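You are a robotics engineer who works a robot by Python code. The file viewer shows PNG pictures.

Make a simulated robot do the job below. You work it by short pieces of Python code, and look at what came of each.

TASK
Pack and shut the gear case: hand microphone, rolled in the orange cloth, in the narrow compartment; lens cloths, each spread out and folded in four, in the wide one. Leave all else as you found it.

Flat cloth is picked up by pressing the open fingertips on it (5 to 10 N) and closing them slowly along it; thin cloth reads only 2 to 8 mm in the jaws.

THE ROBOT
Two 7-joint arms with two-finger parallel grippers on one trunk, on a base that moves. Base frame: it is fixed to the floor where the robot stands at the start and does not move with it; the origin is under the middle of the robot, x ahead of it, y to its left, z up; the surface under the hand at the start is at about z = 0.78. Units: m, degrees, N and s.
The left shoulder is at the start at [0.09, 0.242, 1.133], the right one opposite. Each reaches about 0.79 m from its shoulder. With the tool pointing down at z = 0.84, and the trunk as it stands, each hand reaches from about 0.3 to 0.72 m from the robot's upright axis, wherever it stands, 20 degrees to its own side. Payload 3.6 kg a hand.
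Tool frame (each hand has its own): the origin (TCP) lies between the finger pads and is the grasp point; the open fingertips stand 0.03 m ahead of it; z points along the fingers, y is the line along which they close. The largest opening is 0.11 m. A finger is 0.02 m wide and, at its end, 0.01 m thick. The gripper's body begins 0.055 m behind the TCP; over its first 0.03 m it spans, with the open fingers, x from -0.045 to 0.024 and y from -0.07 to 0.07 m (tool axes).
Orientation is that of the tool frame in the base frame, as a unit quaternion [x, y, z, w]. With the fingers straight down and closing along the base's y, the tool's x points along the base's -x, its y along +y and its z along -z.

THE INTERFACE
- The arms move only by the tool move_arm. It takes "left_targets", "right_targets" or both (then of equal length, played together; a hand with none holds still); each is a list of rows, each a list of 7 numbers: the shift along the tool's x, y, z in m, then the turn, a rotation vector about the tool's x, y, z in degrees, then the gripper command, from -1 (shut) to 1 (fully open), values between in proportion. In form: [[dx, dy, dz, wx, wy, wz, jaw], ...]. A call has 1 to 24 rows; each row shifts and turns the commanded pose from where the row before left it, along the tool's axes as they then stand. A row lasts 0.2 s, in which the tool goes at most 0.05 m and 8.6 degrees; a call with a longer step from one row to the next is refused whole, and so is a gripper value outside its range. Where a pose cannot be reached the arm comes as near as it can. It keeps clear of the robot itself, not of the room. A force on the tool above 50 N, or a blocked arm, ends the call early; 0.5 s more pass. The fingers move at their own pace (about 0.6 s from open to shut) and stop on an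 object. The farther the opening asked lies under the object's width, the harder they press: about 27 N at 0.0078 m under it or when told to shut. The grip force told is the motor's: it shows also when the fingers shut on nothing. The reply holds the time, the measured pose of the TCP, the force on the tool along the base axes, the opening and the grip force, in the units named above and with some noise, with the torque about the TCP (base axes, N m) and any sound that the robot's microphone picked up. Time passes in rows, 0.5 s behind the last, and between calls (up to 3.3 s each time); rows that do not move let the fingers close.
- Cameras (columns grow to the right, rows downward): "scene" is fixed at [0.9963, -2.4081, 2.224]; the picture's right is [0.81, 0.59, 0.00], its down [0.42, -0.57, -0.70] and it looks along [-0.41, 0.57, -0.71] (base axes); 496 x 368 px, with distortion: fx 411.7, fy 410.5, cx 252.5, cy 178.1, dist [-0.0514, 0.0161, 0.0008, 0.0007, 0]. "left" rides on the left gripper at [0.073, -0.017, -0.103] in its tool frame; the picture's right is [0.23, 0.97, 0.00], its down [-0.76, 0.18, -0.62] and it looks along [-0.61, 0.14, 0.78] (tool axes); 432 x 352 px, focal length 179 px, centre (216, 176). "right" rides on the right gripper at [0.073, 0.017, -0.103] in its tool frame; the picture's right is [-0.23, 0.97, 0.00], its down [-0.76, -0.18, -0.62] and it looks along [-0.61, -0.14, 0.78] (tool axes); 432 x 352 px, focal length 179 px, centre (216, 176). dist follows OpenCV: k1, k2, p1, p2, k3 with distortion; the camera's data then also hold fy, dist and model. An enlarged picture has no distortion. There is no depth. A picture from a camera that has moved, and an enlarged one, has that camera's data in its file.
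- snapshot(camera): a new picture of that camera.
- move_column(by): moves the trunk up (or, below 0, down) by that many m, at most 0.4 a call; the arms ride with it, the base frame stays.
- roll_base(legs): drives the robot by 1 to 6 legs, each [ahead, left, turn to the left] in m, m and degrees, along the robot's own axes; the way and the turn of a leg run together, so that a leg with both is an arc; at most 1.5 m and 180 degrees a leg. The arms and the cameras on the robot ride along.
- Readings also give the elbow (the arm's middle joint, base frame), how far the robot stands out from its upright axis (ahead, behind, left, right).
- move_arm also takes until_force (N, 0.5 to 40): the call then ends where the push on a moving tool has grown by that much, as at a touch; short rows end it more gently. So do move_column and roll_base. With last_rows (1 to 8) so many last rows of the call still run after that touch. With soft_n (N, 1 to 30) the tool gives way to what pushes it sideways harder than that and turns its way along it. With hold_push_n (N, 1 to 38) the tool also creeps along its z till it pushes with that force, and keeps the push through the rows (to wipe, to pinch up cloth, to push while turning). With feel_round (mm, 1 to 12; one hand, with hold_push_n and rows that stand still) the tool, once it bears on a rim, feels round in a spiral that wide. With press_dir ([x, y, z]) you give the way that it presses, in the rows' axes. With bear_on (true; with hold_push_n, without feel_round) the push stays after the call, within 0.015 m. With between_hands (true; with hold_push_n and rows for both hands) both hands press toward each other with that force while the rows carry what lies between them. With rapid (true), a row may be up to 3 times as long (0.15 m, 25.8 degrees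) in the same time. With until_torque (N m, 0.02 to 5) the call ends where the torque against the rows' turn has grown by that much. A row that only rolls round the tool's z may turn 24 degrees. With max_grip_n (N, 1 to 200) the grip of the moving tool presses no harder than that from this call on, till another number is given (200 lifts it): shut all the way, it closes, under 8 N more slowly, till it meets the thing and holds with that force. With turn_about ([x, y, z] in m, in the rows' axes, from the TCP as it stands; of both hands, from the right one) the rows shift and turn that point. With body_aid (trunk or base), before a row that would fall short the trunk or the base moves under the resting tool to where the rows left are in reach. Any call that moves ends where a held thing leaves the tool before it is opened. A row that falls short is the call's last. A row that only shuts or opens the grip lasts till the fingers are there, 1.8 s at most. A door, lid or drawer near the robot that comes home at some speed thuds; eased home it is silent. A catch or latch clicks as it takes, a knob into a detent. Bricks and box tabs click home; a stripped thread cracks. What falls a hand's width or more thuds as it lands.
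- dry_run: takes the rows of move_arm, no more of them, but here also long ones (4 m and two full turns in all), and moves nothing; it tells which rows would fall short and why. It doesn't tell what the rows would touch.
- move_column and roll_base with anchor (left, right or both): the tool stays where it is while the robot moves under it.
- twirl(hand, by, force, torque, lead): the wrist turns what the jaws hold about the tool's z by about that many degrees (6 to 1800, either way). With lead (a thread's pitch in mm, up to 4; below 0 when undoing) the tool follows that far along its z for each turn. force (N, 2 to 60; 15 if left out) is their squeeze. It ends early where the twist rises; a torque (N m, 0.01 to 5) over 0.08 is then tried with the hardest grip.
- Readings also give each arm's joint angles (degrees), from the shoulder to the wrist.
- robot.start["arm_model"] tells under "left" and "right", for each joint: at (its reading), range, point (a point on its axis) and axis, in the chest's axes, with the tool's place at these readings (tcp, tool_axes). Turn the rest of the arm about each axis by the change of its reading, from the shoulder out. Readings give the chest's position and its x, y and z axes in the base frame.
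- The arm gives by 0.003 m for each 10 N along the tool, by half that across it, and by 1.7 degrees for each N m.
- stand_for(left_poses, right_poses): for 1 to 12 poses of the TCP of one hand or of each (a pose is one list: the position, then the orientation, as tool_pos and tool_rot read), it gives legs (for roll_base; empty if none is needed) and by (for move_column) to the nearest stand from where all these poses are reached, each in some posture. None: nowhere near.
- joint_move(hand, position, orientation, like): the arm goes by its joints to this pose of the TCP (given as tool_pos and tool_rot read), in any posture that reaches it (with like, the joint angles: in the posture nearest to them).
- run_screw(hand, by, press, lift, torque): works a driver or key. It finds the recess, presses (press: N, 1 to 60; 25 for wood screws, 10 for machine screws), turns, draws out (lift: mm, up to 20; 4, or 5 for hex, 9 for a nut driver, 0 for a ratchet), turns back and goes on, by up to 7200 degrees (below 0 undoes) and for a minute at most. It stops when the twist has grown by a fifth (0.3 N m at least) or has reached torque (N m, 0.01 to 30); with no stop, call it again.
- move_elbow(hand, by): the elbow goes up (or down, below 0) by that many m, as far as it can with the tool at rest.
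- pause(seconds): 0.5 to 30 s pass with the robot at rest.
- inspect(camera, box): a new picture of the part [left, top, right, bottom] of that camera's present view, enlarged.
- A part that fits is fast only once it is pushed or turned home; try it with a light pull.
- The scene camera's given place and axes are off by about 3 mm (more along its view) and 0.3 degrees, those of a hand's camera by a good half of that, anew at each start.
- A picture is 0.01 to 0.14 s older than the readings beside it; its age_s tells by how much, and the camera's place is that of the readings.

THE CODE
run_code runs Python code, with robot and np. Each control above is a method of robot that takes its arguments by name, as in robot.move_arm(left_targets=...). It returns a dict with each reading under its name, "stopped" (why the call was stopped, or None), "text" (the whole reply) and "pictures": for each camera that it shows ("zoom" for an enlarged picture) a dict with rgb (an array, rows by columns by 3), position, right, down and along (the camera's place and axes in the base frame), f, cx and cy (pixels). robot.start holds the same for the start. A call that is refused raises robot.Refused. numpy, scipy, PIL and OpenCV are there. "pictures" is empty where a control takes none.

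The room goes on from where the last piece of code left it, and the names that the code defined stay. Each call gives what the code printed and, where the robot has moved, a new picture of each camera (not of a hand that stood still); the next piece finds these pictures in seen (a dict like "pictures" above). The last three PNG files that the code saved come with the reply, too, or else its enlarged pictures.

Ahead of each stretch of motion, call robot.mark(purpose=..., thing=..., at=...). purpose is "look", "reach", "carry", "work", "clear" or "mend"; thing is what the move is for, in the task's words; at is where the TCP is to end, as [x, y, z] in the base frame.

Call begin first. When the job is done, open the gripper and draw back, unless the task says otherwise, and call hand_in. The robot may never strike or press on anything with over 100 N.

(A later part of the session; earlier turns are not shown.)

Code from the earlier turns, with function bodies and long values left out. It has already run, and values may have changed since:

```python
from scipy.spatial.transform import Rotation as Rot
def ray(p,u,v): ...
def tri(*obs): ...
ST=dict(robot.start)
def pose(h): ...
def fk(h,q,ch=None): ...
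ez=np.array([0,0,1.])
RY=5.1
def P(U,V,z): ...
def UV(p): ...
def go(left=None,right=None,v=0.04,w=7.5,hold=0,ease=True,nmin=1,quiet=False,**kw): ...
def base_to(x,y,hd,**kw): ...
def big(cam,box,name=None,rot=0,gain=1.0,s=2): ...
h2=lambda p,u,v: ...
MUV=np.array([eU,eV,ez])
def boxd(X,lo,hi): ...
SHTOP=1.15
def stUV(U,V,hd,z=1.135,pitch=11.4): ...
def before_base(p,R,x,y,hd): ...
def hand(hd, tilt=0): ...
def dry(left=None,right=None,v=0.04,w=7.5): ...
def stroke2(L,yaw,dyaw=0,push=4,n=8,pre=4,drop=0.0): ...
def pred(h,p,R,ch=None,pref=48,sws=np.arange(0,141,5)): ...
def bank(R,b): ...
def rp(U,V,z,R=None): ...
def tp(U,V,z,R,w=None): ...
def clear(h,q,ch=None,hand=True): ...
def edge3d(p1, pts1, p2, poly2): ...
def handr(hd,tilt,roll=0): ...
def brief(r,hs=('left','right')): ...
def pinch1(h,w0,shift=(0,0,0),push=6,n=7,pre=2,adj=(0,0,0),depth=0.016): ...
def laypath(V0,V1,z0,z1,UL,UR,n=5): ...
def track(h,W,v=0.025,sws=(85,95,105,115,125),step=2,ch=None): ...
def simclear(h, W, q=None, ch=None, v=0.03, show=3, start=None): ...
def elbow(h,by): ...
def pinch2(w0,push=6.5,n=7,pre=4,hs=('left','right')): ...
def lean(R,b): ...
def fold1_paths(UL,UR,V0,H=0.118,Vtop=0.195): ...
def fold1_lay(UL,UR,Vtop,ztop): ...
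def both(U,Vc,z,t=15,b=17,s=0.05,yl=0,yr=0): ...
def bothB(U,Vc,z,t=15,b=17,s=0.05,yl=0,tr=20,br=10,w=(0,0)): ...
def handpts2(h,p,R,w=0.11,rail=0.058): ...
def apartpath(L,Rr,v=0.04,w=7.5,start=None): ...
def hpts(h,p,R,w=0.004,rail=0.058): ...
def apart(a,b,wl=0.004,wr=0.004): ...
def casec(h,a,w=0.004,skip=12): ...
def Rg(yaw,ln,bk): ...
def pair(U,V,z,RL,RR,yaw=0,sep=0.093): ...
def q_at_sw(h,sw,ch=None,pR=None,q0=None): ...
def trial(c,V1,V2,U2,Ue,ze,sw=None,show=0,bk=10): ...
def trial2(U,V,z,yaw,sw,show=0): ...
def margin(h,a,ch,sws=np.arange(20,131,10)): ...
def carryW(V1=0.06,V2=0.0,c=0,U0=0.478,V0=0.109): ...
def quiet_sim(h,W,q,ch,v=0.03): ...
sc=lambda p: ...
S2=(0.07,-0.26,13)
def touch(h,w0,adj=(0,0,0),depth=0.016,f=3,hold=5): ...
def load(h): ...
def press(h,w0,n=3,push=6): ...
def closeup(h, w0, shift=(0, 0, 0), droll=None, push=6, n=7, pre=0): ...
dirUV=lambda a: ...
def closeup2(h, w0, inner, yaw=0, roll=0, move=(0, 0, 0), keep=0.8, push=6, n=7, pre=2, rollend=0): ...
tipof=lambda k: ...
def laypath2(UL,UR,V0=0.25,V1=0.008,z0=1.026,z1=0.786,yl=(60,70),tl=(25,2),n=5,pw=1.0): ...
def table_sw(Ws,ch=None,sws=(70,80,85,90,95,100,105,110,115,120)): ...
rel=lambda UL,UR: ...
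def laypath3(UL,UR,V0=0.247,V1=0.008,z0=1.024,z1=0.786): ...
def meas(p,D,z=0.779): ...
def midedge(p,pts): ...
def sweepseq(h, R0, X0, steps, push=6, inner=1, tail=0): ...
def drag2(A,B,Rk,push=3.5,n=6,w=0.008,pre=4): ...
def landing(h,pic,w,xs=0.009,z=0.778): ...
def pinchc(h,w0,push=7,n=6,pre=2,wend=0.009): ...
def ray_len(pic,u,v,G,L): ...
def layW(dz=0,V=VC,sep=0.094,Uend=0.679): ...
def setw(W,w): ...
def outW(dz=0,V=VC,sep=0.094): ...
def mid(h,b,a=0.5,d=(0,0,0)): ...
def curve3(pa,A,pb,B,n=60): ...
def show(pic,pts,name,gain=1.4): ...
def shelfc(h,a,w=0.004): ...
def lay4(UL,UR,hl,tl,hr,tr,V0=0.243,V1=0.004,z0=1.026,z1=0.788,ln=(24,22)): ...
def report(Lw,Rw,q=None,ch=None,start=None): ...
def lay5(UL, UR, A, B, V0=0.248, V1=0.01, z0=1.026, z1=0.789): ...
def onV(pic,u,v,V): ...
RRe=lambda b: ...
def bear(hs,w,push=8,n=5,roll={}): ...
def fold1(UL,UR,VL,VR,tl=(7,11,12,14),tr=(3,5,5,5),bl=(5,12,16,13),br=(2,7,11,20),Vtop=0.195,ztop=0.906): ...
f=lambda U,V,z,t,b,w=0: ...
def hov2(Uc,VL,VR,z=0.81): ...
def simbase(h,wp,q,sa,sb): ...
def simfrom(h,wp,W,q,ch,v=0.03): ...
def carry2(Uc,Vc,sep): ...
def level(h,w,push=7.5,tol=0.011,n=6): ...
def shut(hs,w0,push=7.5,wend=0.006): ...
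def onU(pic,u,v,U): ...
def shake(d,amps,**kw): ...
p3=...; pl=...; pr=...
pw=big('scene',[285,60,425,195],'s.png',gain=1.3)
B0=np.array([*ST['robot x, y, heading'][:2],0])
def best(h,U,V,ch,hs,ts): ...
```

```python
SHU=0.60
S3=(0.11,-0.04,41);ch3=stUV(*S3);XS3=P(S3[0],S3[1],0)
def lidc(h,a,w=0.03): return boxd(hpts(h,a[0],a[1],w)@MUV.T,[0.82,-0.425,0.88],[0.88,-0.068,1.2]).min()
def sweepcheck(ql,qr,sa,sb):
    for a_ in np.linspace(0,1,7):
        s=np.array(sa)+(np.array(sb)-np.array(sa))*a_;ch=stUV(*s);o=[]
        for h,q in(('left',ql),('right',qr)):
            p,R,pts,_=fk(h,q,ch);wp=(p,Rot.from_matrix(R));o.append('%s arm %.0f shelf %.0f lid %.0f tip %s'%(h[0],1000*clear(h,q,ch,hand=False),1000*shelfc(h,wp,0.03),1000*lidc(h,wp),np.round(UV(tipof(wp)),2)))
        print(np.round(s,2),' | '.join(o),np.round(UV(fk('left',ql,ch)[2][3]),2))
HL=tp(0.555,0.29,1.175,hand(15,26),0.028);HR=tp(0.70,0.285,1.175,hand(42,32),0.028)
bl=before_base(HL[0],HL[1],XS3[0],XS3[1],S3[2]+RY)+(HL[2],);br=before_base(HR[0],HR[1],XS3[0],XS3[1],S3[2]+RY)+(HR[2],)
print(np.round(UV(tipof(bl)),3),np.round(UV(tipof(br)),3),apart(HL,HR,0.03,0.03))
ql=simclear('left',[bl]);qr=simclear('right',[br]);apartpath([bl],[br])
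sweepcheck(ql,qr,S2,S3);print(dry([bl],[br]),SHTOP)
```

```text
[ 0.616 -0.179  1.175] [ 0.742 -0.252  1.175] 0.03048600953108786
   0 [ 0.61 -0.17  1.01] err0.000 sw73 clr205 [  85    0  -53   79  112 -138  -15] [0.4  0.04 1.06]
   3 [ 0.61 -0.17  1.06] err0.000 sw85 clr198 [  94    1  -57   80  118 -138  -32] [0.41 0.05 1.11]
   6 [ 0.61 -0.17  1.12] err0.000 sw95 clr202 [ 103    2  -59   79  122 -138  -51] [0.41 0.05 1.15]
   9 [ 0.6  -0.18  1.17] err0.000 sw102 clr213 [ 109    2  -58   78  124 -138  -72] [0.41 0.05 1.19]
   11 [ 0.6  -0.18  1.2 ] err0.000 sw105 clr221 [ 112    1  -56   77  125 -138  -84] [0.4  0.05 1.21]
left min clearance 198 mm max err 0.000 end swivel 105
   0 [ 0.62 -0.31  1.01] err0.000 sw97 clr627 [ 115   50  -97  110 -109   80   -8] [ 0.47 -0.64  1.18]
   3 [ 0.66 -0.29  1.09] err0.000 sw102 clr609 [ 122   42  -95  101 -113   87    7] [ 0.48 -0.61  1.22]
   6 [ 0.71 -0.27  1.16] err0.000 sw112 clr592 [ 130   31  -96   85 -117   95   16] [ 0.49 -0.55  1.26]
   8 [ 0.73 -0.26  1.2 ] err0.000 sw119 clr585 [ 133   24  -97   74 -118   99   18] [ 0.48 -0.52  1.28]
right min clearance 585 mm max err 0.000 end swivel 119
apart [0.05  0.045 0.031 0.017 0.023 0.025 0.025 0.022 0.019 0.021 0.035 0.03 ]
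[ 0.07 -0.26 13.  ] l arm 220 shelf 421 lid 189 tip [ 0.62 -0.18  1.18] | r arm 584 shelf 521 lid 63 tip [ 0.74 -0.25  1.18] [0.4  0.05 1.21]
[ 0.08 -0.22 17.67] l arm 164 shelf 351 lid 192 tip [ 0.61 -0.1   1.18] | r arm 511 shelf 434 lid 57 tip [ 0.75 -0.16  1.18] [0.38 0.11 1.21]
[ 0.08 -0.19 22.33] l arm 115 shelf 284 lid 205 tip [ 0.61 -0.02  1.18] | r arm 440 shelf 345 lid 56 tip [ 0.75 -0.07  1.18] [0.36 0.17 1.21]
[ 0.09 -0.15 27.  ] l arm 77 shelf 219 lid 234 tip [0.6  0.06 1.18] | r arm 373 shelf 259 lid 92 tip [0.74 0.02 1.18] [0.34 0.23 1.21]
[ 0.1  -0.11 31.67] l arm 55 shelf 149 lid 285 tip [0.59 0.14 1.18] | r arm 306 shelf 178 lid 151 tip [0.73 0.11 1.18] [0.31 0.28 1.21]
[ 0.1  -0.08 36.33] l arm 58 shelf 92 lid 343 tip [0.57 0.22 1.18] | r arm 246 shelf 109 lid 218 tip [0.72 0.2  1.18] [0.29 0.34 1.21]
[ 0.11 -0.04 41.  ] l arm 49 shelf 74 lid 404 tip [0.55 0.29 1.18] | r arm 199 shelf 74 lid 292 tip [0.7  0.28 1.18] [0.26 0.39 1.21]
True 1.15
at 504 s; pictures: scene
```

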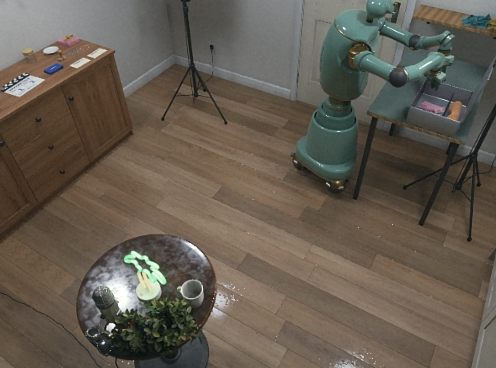

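```python
Lw=[mid('left',bl,0.4,(-0.018,0.015,0)),bl];Rw=[mid('right',br,0.4,(0.012,-0.012,0)),br]
m=apartpath(Lw,Rw)
if m>0.024 and dry(Lw,Rw):
    robot.mark(purpose="reach",thing="teal lens cloth",at=[float(x) for x in HR[0]])
    go(Lw,Rw,v=0.045)
    cs=[clear('left',ST['left_joint angles'],stUV(*(np.array(S2)+(np.array(S3)-np.array(S2))*a))) for a in np.linspace(0,1,9)];print(np.round(cs,3))
    if min(cs)>0.035:
        base_to(XS3[0],XS3[1],S3[2]+RY)
        pl=big('left',[100,0,380,220],'l.png',gain=1.3);pr=big('right',[60,0,380,220],'r.png',gain=1.2);psh=big('scene',[456,6,496,40],'s.png',gain=1.3)
```

```text
apart [0.056 0.057 0.047 0.054 0.062 0.064 0.061 0.054 0.045 0.036 0.04  0.03 ]
  left tip [ 0.6153 -0.1811  1.1749] F [-0.1, -0.2, -0.1] w 0.028 g 0.1 q [ 111    0  -55   76  125 -141  -82] elb [0.404 0.041 1.202] clr 0.224
  right tip [ 0.7409 -0.251   1.1757] F [0.1, 0.0, -0.4] w 0.028 g 0.1 q [ 133   24  -97   73 -118   99   18] elb [ 0.483 -0.516  1.283] 
[0.223 0.179 0.139 0.104 0.075 0.055 0.049 0.055 0.052]
  left tip [0.5618 0.2829 1.1751] F [0.6, -0.1, -0.3] w 0.028 g 0.1 q [ 111    0  -55   76  125 -141  -82] elb [0.272 0.385 1.202] clr 0.053
  right tip [0.7051 0.2781 1.1759] F [0.1, -0.1, -0.1] w 0.028 g 0.0 q [ 133   24  -97   74 -118   99   18] elb [ 0.598 -0.075  1.283] 
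[0.1154, -0.0291, 45.3] [0.67, 0.31, 0.31, 0.41]
at 510 s; pictures: scene, right, left, l.png, r.png, s.png
```

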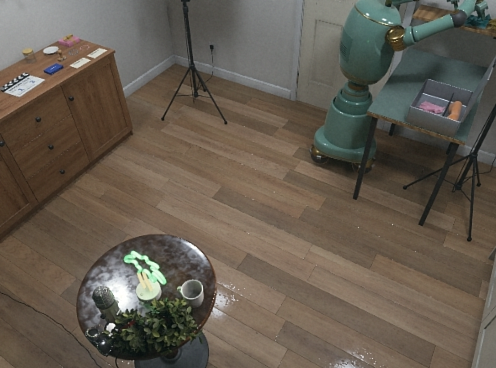

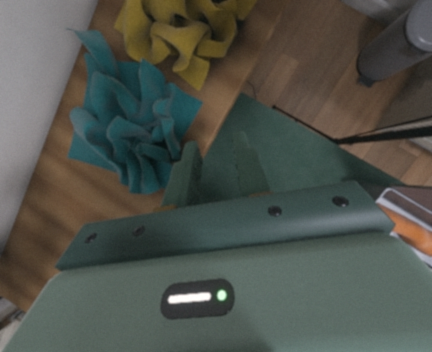

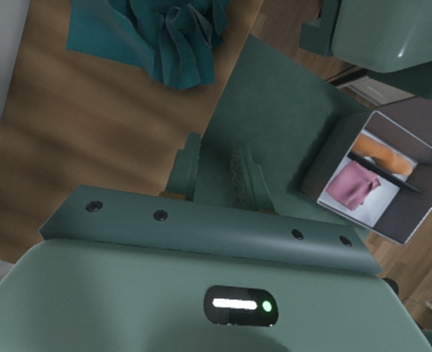

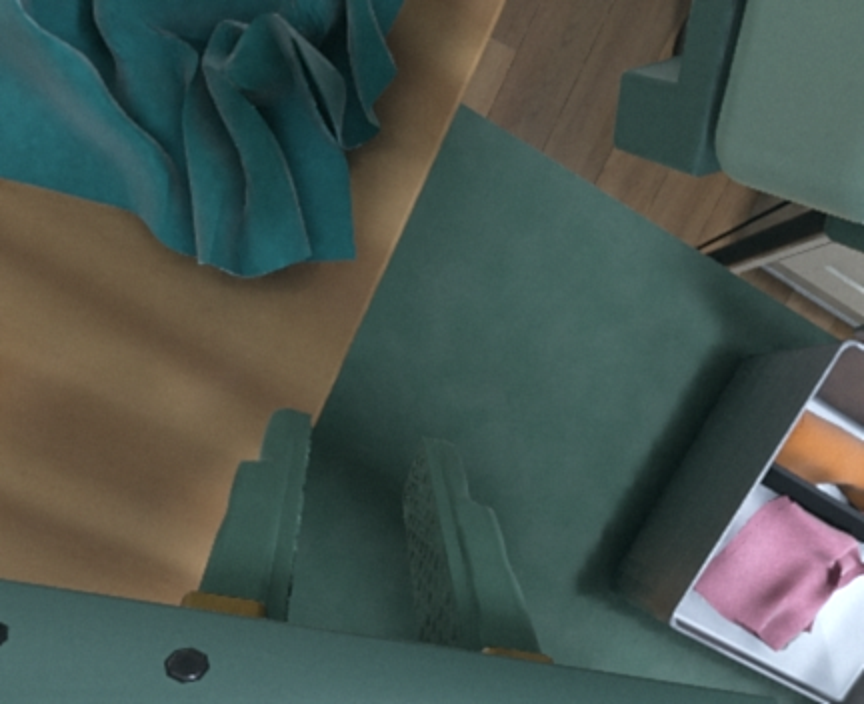

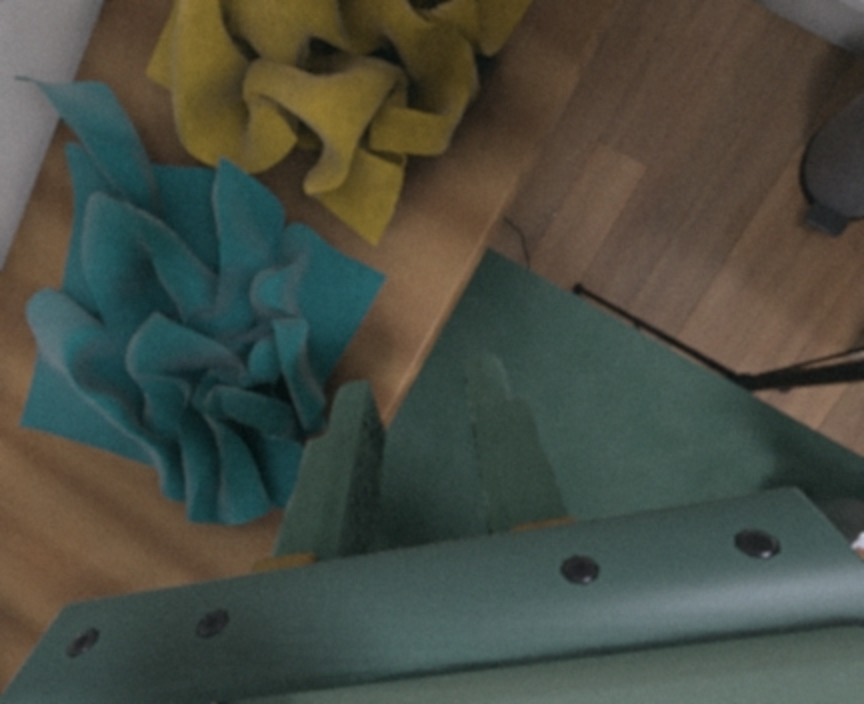

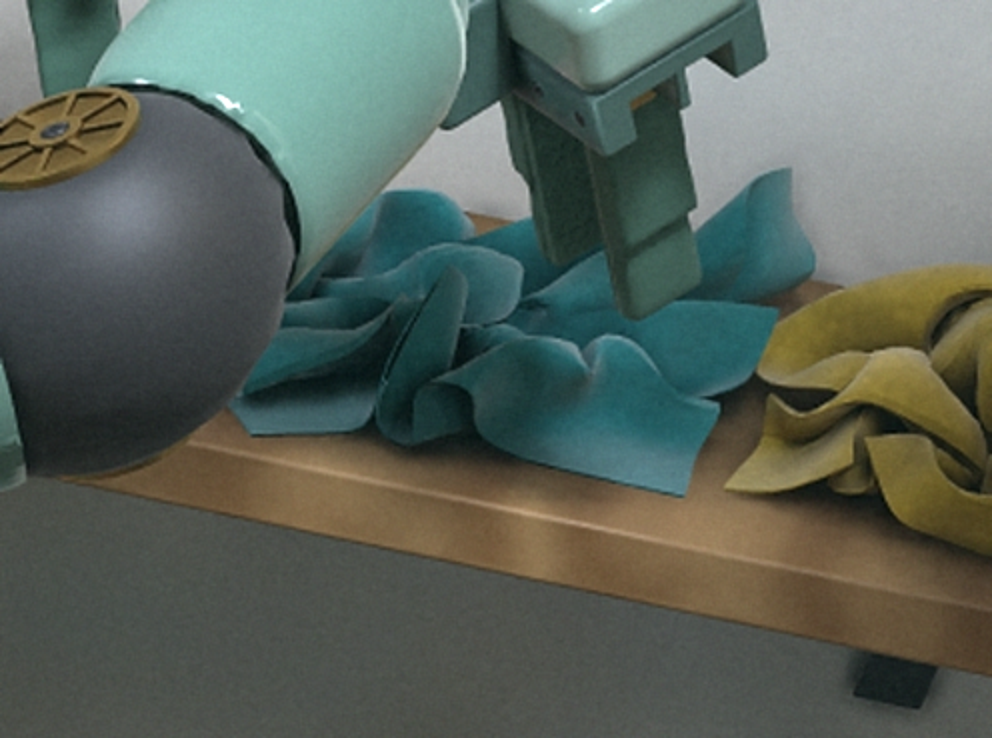

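```python
meas(pl,{'FL':(355,260),'front1':(351,200),'front2':(345,150),'side':(308,261),'ridge':(298,215,1.112),'ridge2':(280,155,1.114),'shelf':(380,280,1.098)},1.099)
X,e=tri(h2(pl,355,260),h2(psh,252,434));print(np.round(UV(X),4),e)
meas(pr,{'FR':(385,278),'front':(335,370),'side':(320,236),'yFL':(376,246),'shelf':(420,345,1.098)},1.099)
X,e=tri(h2(pr,385,278),h2(psh,685,496));print(np.round(UV(X),4),e)
pl2=big('left',[160,30,250,105],'l.png',gain=1.8);pr2=big('right',[140,60,240,150],'r.png',gain=1.7);pr3=big('right',[110,0,290,110],'r2.png',gain=1.5)
```

```text
FL [0.624 0.307 1.099];  front1 [0.642 0.318 1.099];  front2 [0.656 0.327 1.099];  side [0.616 0.323 1.099];  ridge [0.625 0.331 1.112];  ridge2 [0.638 0.344 1.114];  shelf [0.623 0.296 1.098];
[0.6248 0.3073 1.0955] [0.0005, 0.0005]
  FR [0.741 0.329 1.099];  front [0.693 0.33  1.099];  side [0.743 0.365 1.099];  yFL [0.751 0.34  1.099];  shelf [0.723 0.3   1.098];
[0.742  0.3311 1.0933] [0.0002, 0.0002]
at 510 s; pictures: l.png, r.png, r2.png
```

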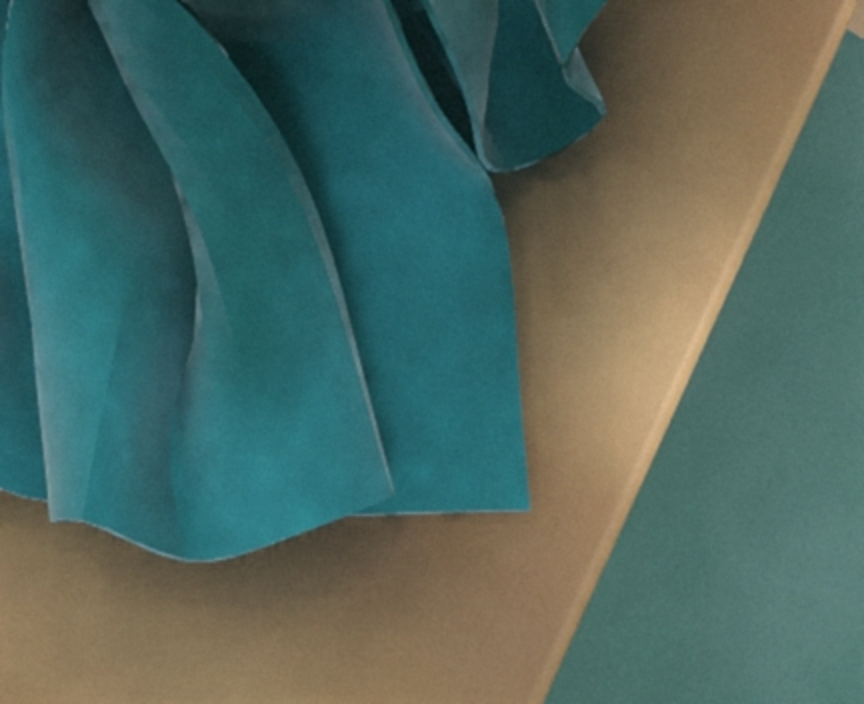

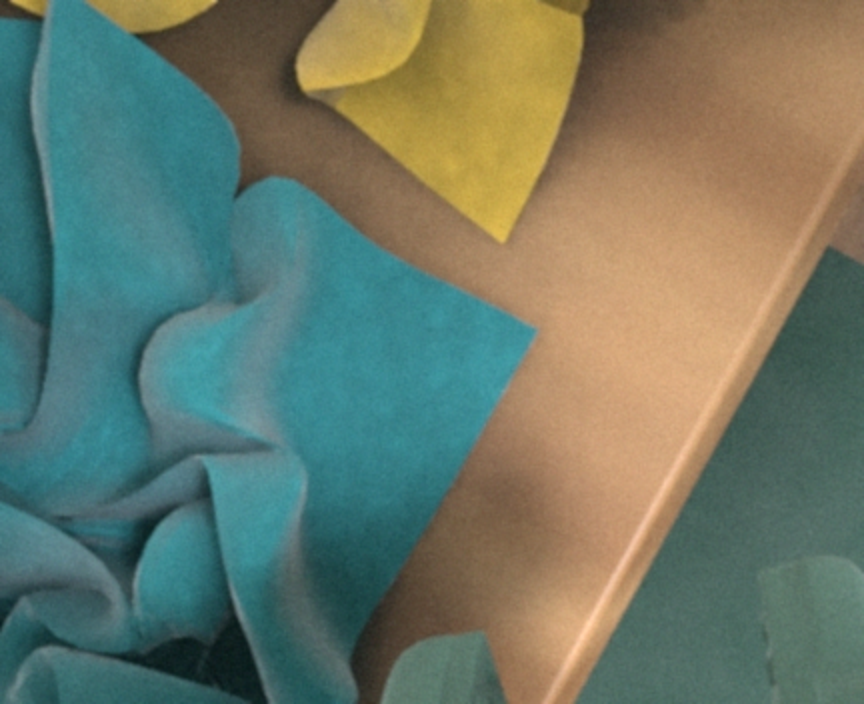

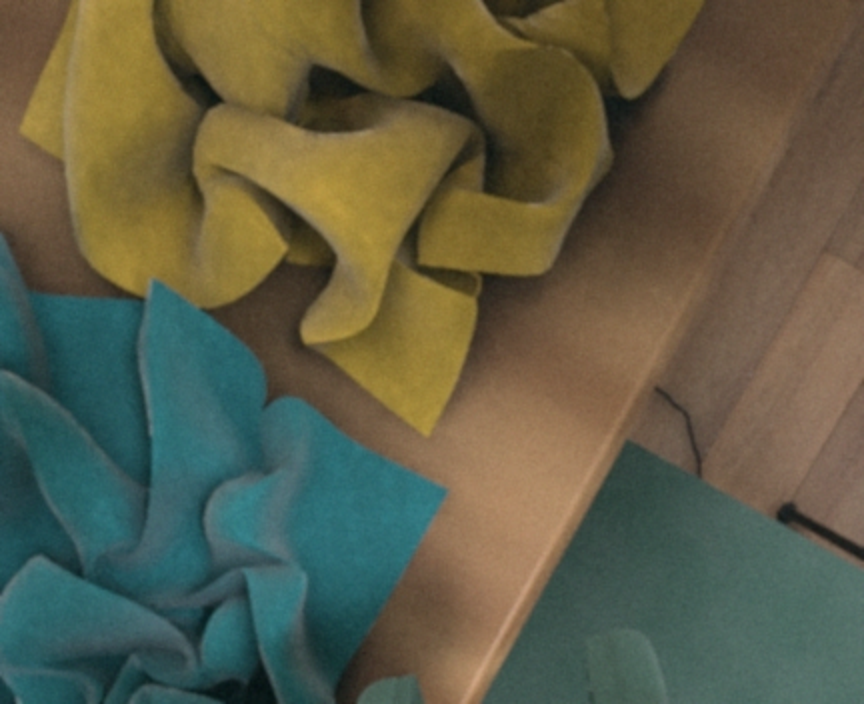

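```python
RG=handr(31,20,2)
Lg=tp(0.643,0.322,1.10,RG,0.025)
for U_,V_,z_,R_ in((0.76,0.29,1.17,hand(35,28)),(0.78,0.29,1.16,hand(35,28)),(0.79,0.30,1.15,hand(30,28)),(0.78,0.27,1.16,hand(55,30)),(0.80,0.30,1.15,hand(40,30))):
    b=tp(U_,V_,z_,R_,0.03);print(U_,V_,z_,round(apart(Lg,b,0.025,0.03),3),margin('right',b,None,np.arange(60,151,15)),round(lidc('right',b),3))
print(margin('left',Lg,None,np.arange(60,151,15)))
Rg_=tp(0.731,0.334,1.10,handr(20,24,2),0.03)
for U_,V_,z_ in((0.59,0.30,1.13),(0.57,0.30,1.13),(0.55,0.30,1.13)):
    a=tp(U_,V_,z_,hand(25,22),0);print(U_,round(apart(a,Rg_,0.004,0.03),3),margin('left',a,None,np.arange(60,151,15)))
print(margin('right',Rg_,None,np.arange(60,151,15)))
```

```text
0.76 0.29 1.17 0.011 (np.float64(24.118638733101733), np.int64(105)) 0.281
0.78 0.29 1.16 0.019 (np.float64(19.02297747667393), np.int64(105)) 0.273
0.79 0.3 1.15 0.023 (np.float64(9.978956632627188), np.int64(90)) 0.285
0.78 0.27 1.16 0.035 (np.float64(30.850998775403923), np.int64(90)) 0.234
0.8 0.3 1.15 0.036 (np.float64(14.101087445593521), np.int64(90)) 0.269
(np.float64(9.17125054493296), np.int64(135))
0.59 0.005 (np.float64(24.468068792657007), np.int64(135))
0.57 0.01 (np.float64(20.76441470501855), np.int64(135))
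0.55 0.023 (np.float64(20.181503210744495), np.int64(150))
(np.float64(16.10130237184933), np.int64(120))
at 510 s; pictures: none, as the robot has not moved
```

```python
RG=handr(31,22,2)
Lw=[tp(0.61,0.298,1.15,hand(24,24),0.026),tp(0.645,0.314,1.113,RG,0.025)]
Rw=[tp(0.762,0.268,1.17,hand(52,31),0.03),tp(0.787,0.27,1.16,hand(55,30),0.03)]
simclear('left',Lw+[tp(0.643,0.322,1.10,RG,0.025)])
if apartpath(Lw,Rw)>0.025 and dry(Lw,Rw):
    robot.mark(purpose="reach",thing="teal lens cloth",at=[float(x) for x in Lg[0]])
    go(Lw,Rw,v=0.02)
    pl2=big('left',[160,90,280,190],'l.png',gain=1.8);pr2=big('right',[40,60,260,240],'r.png',gain=1.5)
```

```text
0 [0.56 0.28 1.2 ] err0.000 sw103 clr59 [ 112   -1  -56   72  122 -138  -84] [0.28 0.38 1.2 ]
   3 [0.63 0.3  1.16] err0.000 sw94 clr46 [ 111  -14  -55   45  103 -130  -94] [0.31 0.31 1.2 ]
   5 [0.63 0.32 1.13] err0.000 sw100 clr44 [ 112  -14  -64   42  104 -122  -97] [0.31 0.32 1.2 ]
left min clearance 44 mm max err 0.000 end swivel 100
apart [0.039 0.037 0.036 0.034]
  left tip [0.645  0.3143 1.1129] F [0.3, 0.2, -0.4] w 0.0252 g 0.1 q [ 111  -17  -55   39   98 -127  -96] elb [0.316 0.301 1.196] clr 0.042
  right tip [0.7859 0.271  1.16  ] F [0.2, 0.0, -0.4] w 0.03 g 0.2 q [ 127   24  -95   54 -110   94  -13] elb [ 0.608 -0.068  1.256]
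at 512 s; pictures: scene, right, left, l.png, r.png
```

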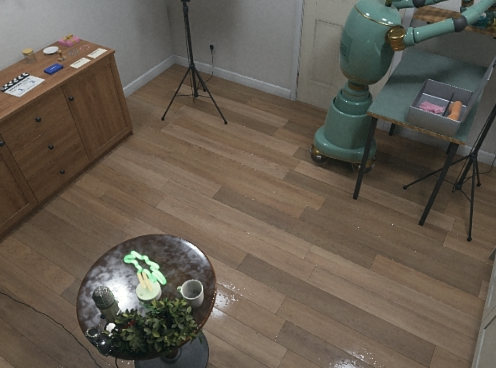

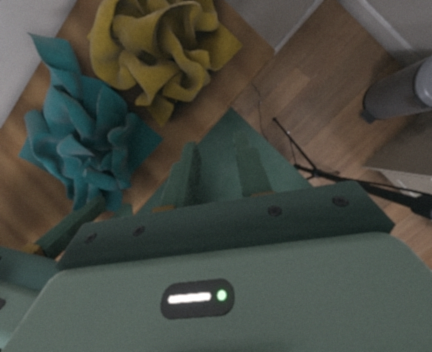

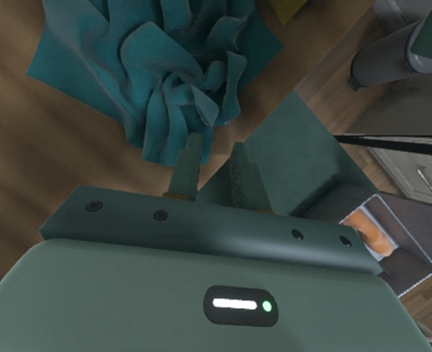

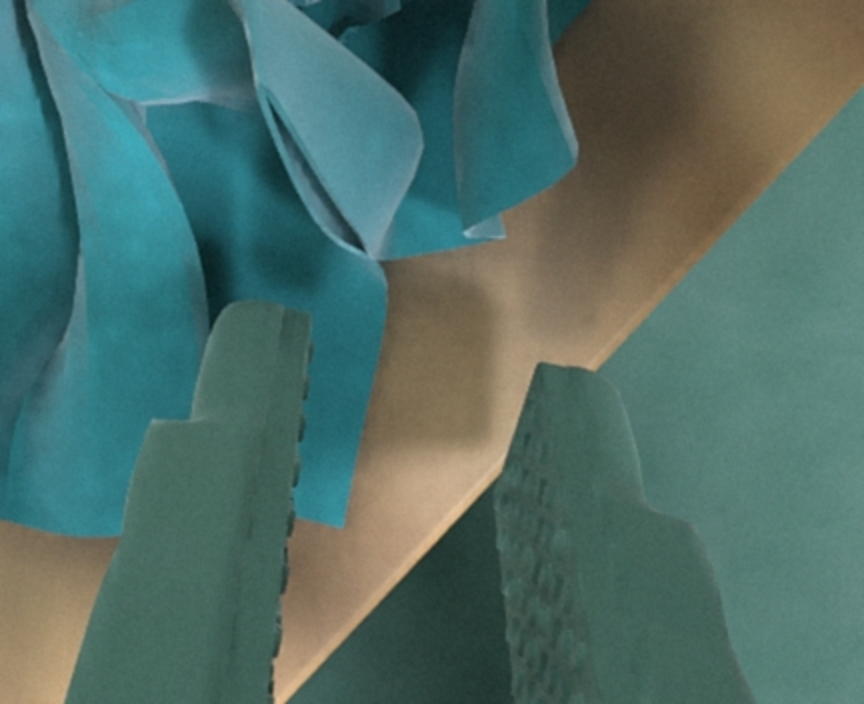

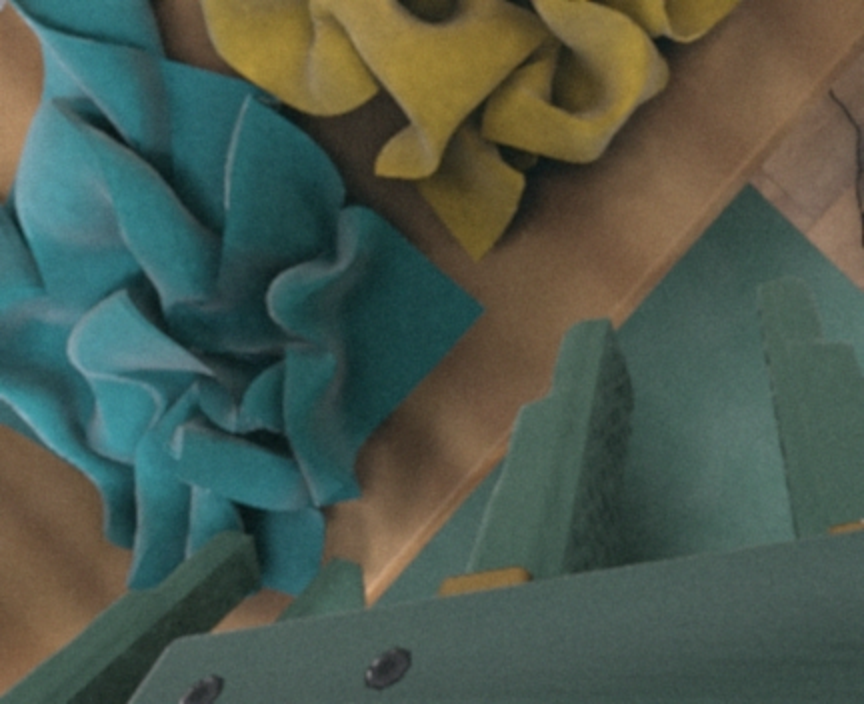

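```python
meas(pl2,{'FL':(344,527),'f1':(365,400),'f2':(385,300),'fold':(375,260,1.1),'shelf':(400,570,1.096),'shelf2':(700,262,1.096)},1.0975)
landing('left',pl2,0.025,xs=-0.009,z=1.097)
py=big('right',[130,0,290,135],'r.png',gain=1.6)
```

```text
FL [0.626 0.307 1.098];  f1 [0.64  0.316 1.098];  f2 [0.651 0.323 1.098];  fold [0.654 0.327 1.1  ];  shelf [0.626 0.297 1.096];  shelf2 [0.683 0.296 1.096];
 lands [0.6292 0.3242] px [264. 420.] +5mm V [236. 394.]
 lands [0.6463 0.296 ] px [505. 469.] +5mm V [478. 444.]
at 512 s; pictures: r.png
```

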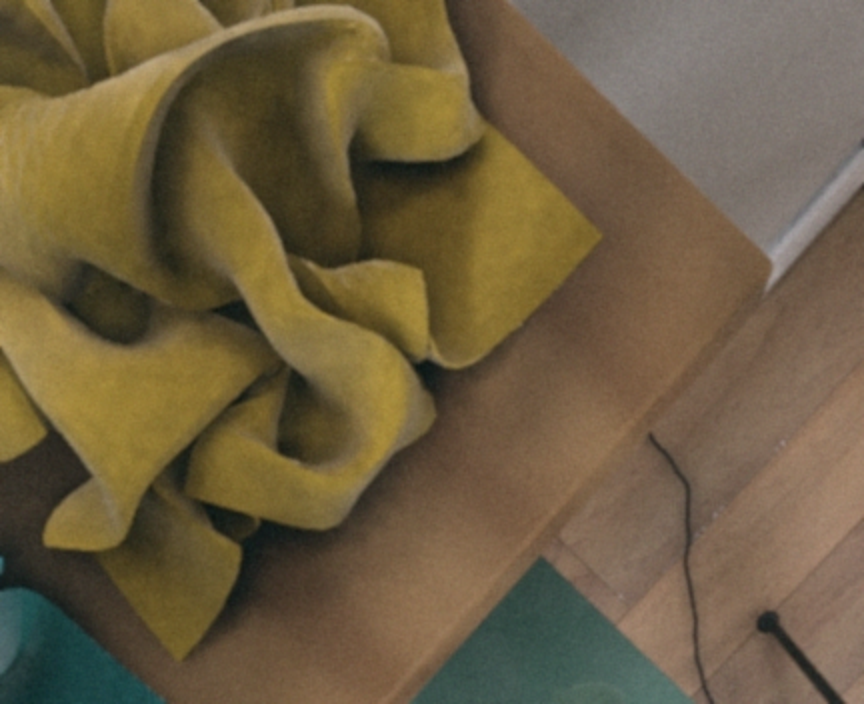

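```python
meas(py,{'yFR':(601,236),'yFRfront':(490,352),'yFRside':(490,125),'yFL':(181,661),'yFLfront':(232,585),'yFLside':(100,555),'shelfcorner':(770,268,1.096)},1.0975)
go([tp(0.6455,0.316,1.107,RG,0.025),tp(0.644,0.3215,1.1065,RG,0.025)],None,v=0.006,quiet=True)
touch('left',0.025,depth=0.012)
pl1=big('left',[160,90,280,190],'l0.png',gain=1.8)
closeup2('left',0.025,-1,keep=0.85,push=6)
pl2=big('left',[160,90,280,190],'l.png',gain=1.8);pr2=big('right',[60,160,180,260],'r.png',gain=1.7)
```

```text
yFR [0.879 0.33  1.098];  yFRfront [0.848 0.332 1.098];  yFRside [0.879 0.362 1.098];  yFL [0.753 0.341 1.098];  yFLfront [0.774 0.343 1.098];  yFLside [0.757 0.371 1.098];  shelfcorner [0.897 0.3   1.096];
STOPPED: stopped in row 3 (left hand): the force on the tool changed by as much as was asked; the commanded pose now li
  left tip [0.6436 0.3218 1.0986] F [0.2, 0.5, 0.2] w 0.0252 g 0.1 q [ 108  -15  -56   43   97 -127  -96] elb [0.315 0.312 1.183] clr 0.032
  left tip [0.6374 0.3299 1.0987] F [1.0, -1.0, 6.4] w 0.0 g 3.0 q [ 108  -13  -56   45   98 -128  -94] elb [0.311 0.323 1.18 ] clr 0.030
at 518 s; pictures: scene, left, l0.png, l.png, r.png
```

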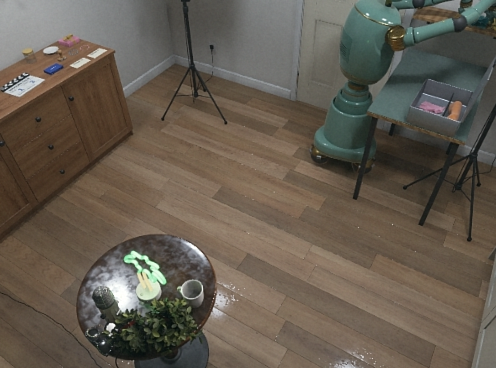

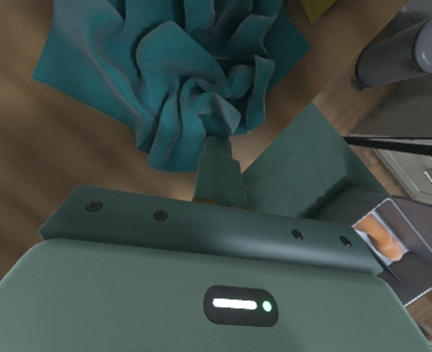

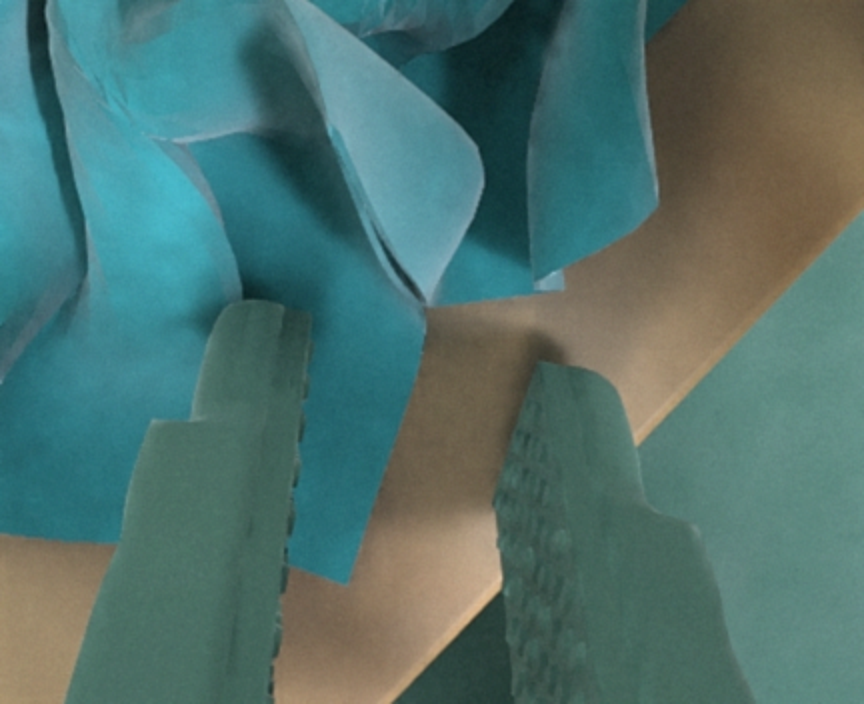

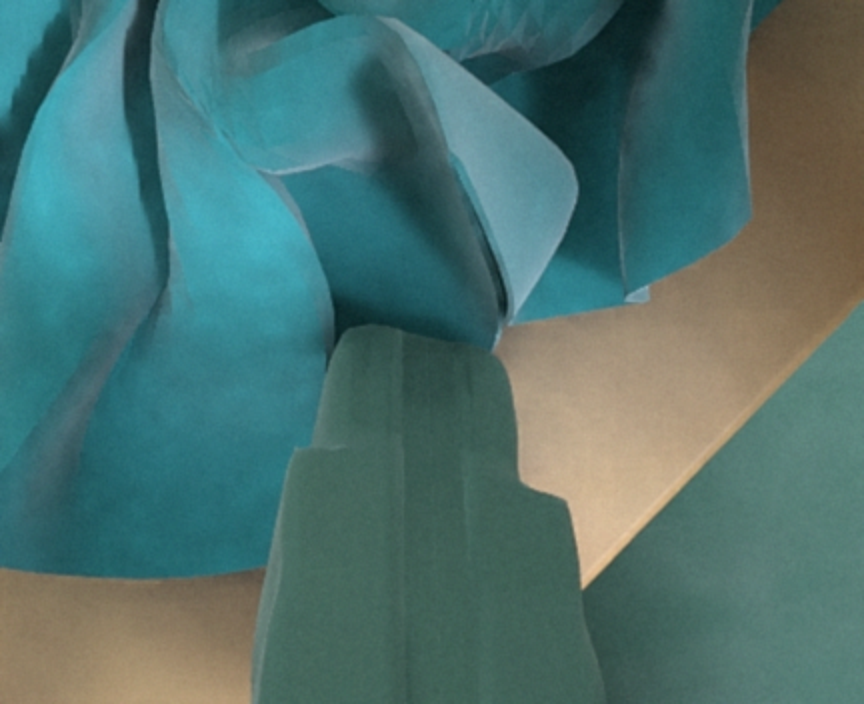

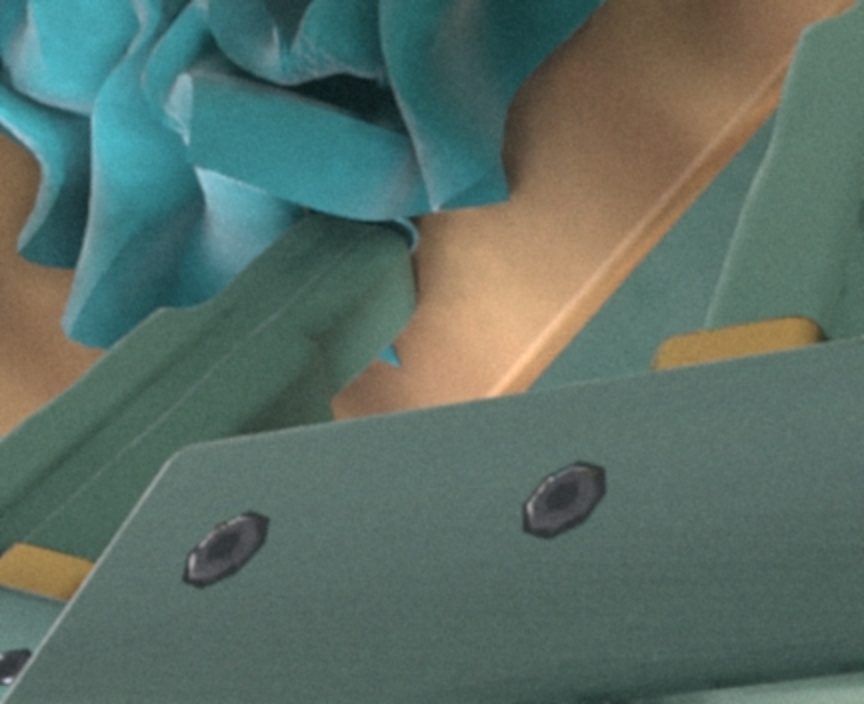

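```python
meas(pr2,{'corner':(399,367)},1.0975)
robot.mark(purpose="mend",thing="teal lens cloth",at=[float(x) for x in P(0.635,0.325,1.13)])
RG=handr(31,22,1.2)
go([tp(0.6385,0.328,1.105,RG,0.002),tp(0.6405,0.3265,1.1065,RG,0.036)],None,v=0.004,nmin=4,hold=1)
pl1=big('left',[150,90,290,200],'l.png',gain=1.8)
landing('left',pl1,0.036,xs=-0.009,z=1.097)
```

```text
corner [0.622 0.315 1.098];
  left tip [0.6407 0.3273 1.1041] F [-0.3, 0.7, -0.3] w 0.0364 g 0.1 q [ 109  -14  -55   43   98 -127  -96] elb [0.312 0.318 1.186] clr 0.034
 lands [0.6222 0.3419] px [244. 382.] +5mm V [217. 358.]
 lands [0.6448 0.3042] px [539. 441.] +5mm V [515. 419.]
at 519 s; pictures: scene, left, l.png
```

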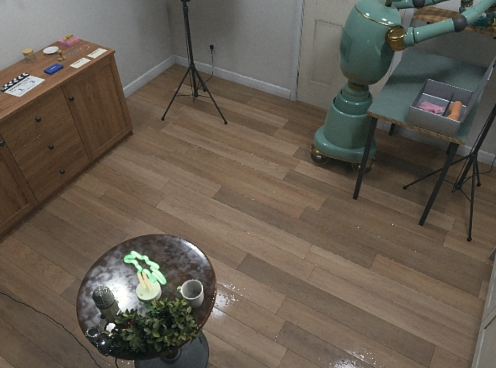

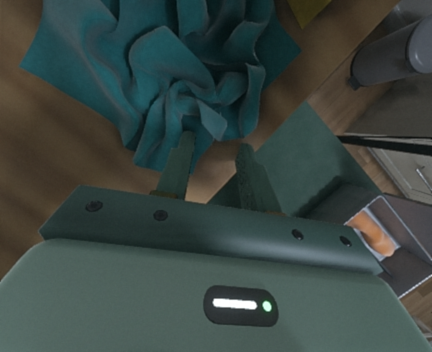

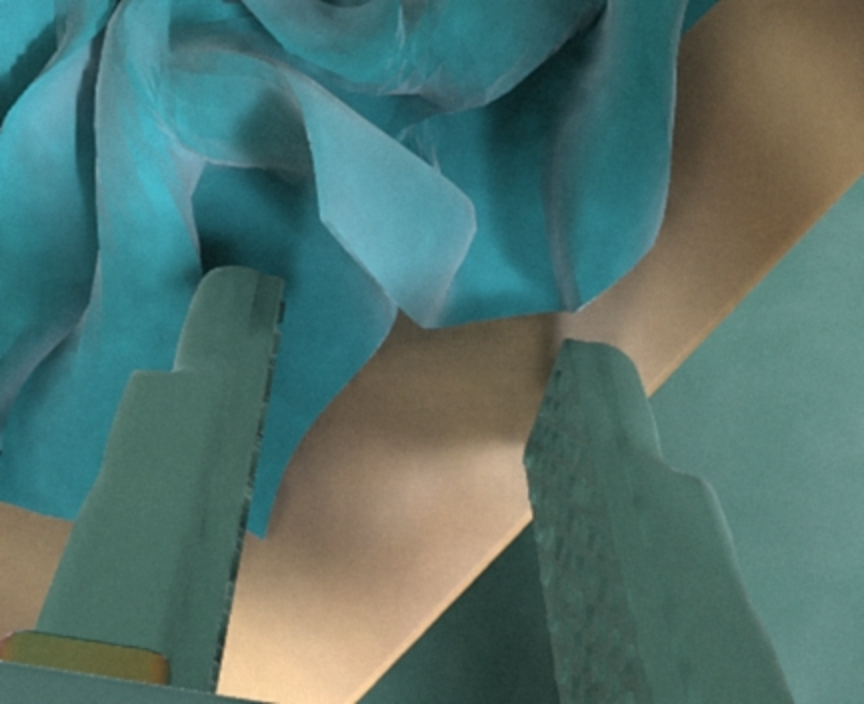

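```python
meas(pl1,{'FL':(262,538),'f1':(300,440),'f2':(385,335),'side':(70,520,1.105)},1.0975)
RG=handr(31,22,-3)
go([tp(0.6395,0.3285,1.105,RG,0.036)],None,v=0.004,nmin=1,quiet=True)
drag2((-0.03,-0.018),None,pose('left')[1],push=4,n=6,w=0.036,pre=4)
pl1=big('left',[150,80,290,190],'l.png',gain=1.8);pr2=big('right',[30,130,190,260],'r.png',gain=1.7)
```

```text
FL [0.606 0.325 1.098];  f1 [0.621 0.33  1.098];  f2 [0.641 0.332 1.098];  side [0.592 0.347 1.105];
  left tip [0.6097 0.3115 1.101 ] F [0.5, 0.4, 3.4] w 0.0364 g 0.0 q [ 104   -6  -56   63  108 -134  -80] elb [0.295 0.36  1.163] clr 0.015
at 522 s; pictures: scene, left, l.png, r.png
```

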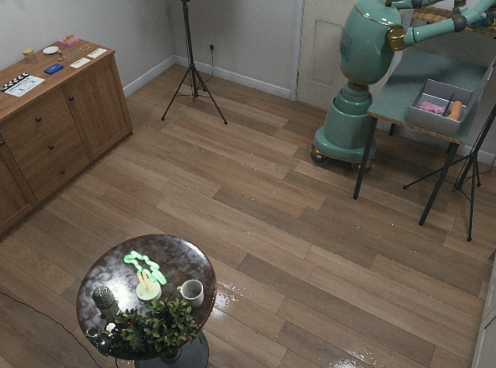

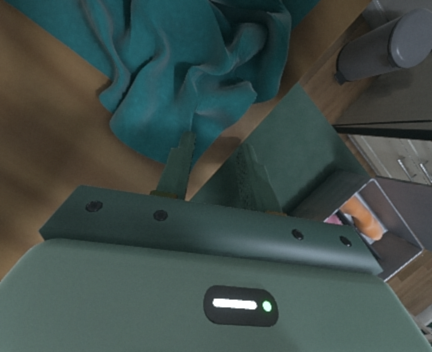

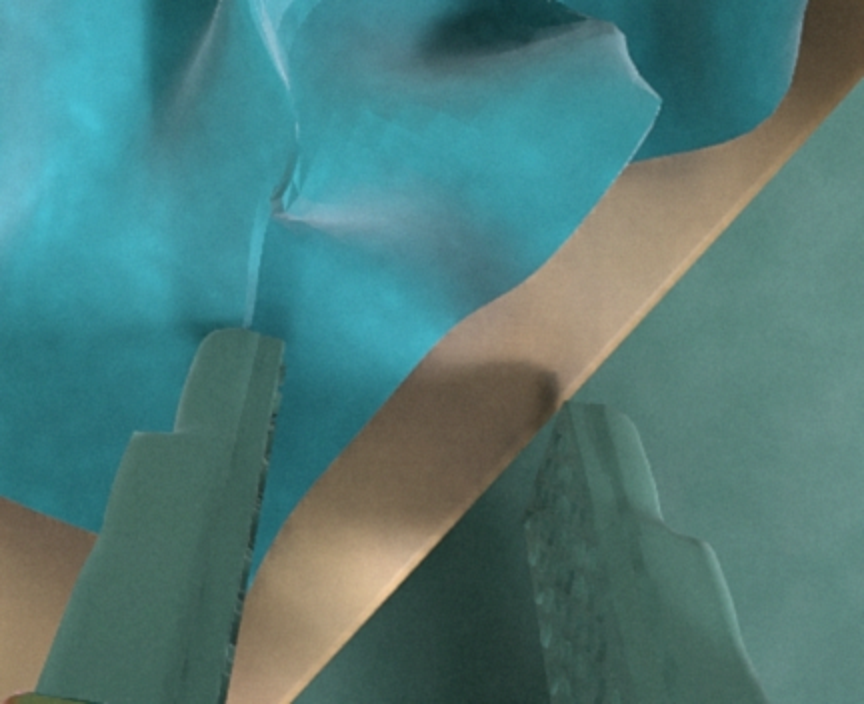

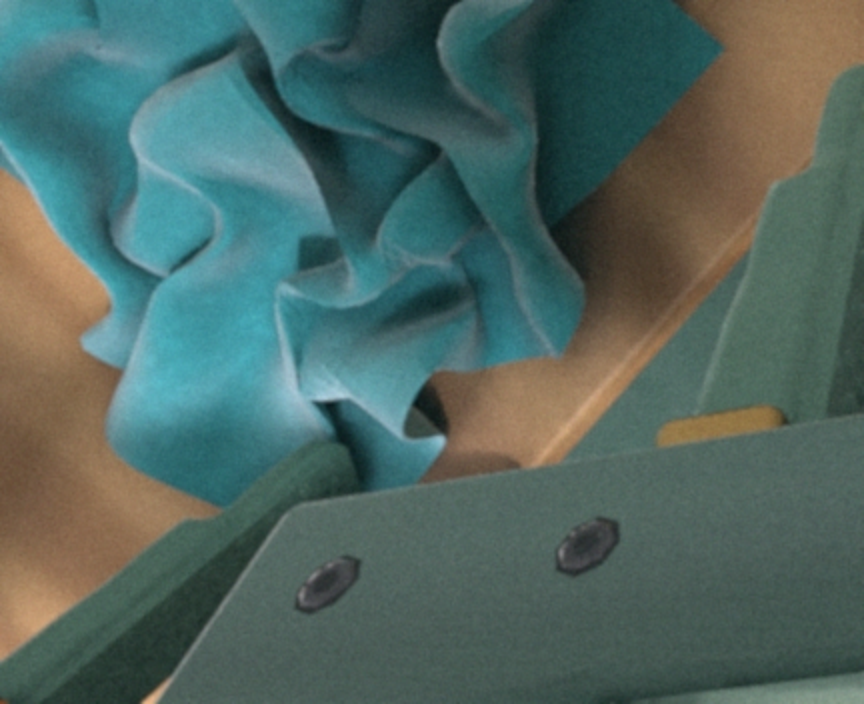

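```python
meas(pl1,{'f0':(250,585),'f1':(300,500),'f2':(440,340),'f3':(530,275),'side':(100,535,1.10),'side2':(5,497,1.105)},1.0975)
go([tp(0.606,0.312,1.112,handr(27,22,-1),0.036)],None,v=0.008,quiet=True)
elbow('left',0.06)
Lw=[tp(0.597,0.312,1.122,handr(8,14,1),0.036)]
s,_=quiet_sim('left',Lw+[tp(0.595,0.32,1.10,handr(5,12,1))],None,None);print(s)
if float(s.split()[3])>=25 and dry(Lw):
    go(Lw,None,v=0.01)
pl1=big('left',[140,80,290,200],'l.png',gain=1.8);pr2=big('right',[30,130,190,260],'r.png',gain=1.7)
```

```text
f0 [0.577 0.312 1.098];  f1 [0.591 0.315 1.098];  f2 [0.621 0.315 1.098];  f3 [0.636 0.312 1.098];  side [0.57  0.332 1.1  ];  side2 [0.567 0.345 1.105];
  left tip [0.6061 0.3113 1.1101] F [0.0, 0.4, 0.0] w 0.0364 g 0.1 q [ 118    0  -80   63  121 -112  -93] elb [0.271 0.374 1.228] clr 0.064
swivel 120
left min clearance 67 mm max err 0.000 end swivel 111
  left tip [0.5972 0.3121 1.1219] F [-0.1, 0.7, -0.5] w 0.0364 g 0.0 q [ 118   -4  -74   51  130 -123 -113] elb [0.282 0.356 1.229] clr 0.079
at 525 s; pictures: scene, left, l.png, r.png
```

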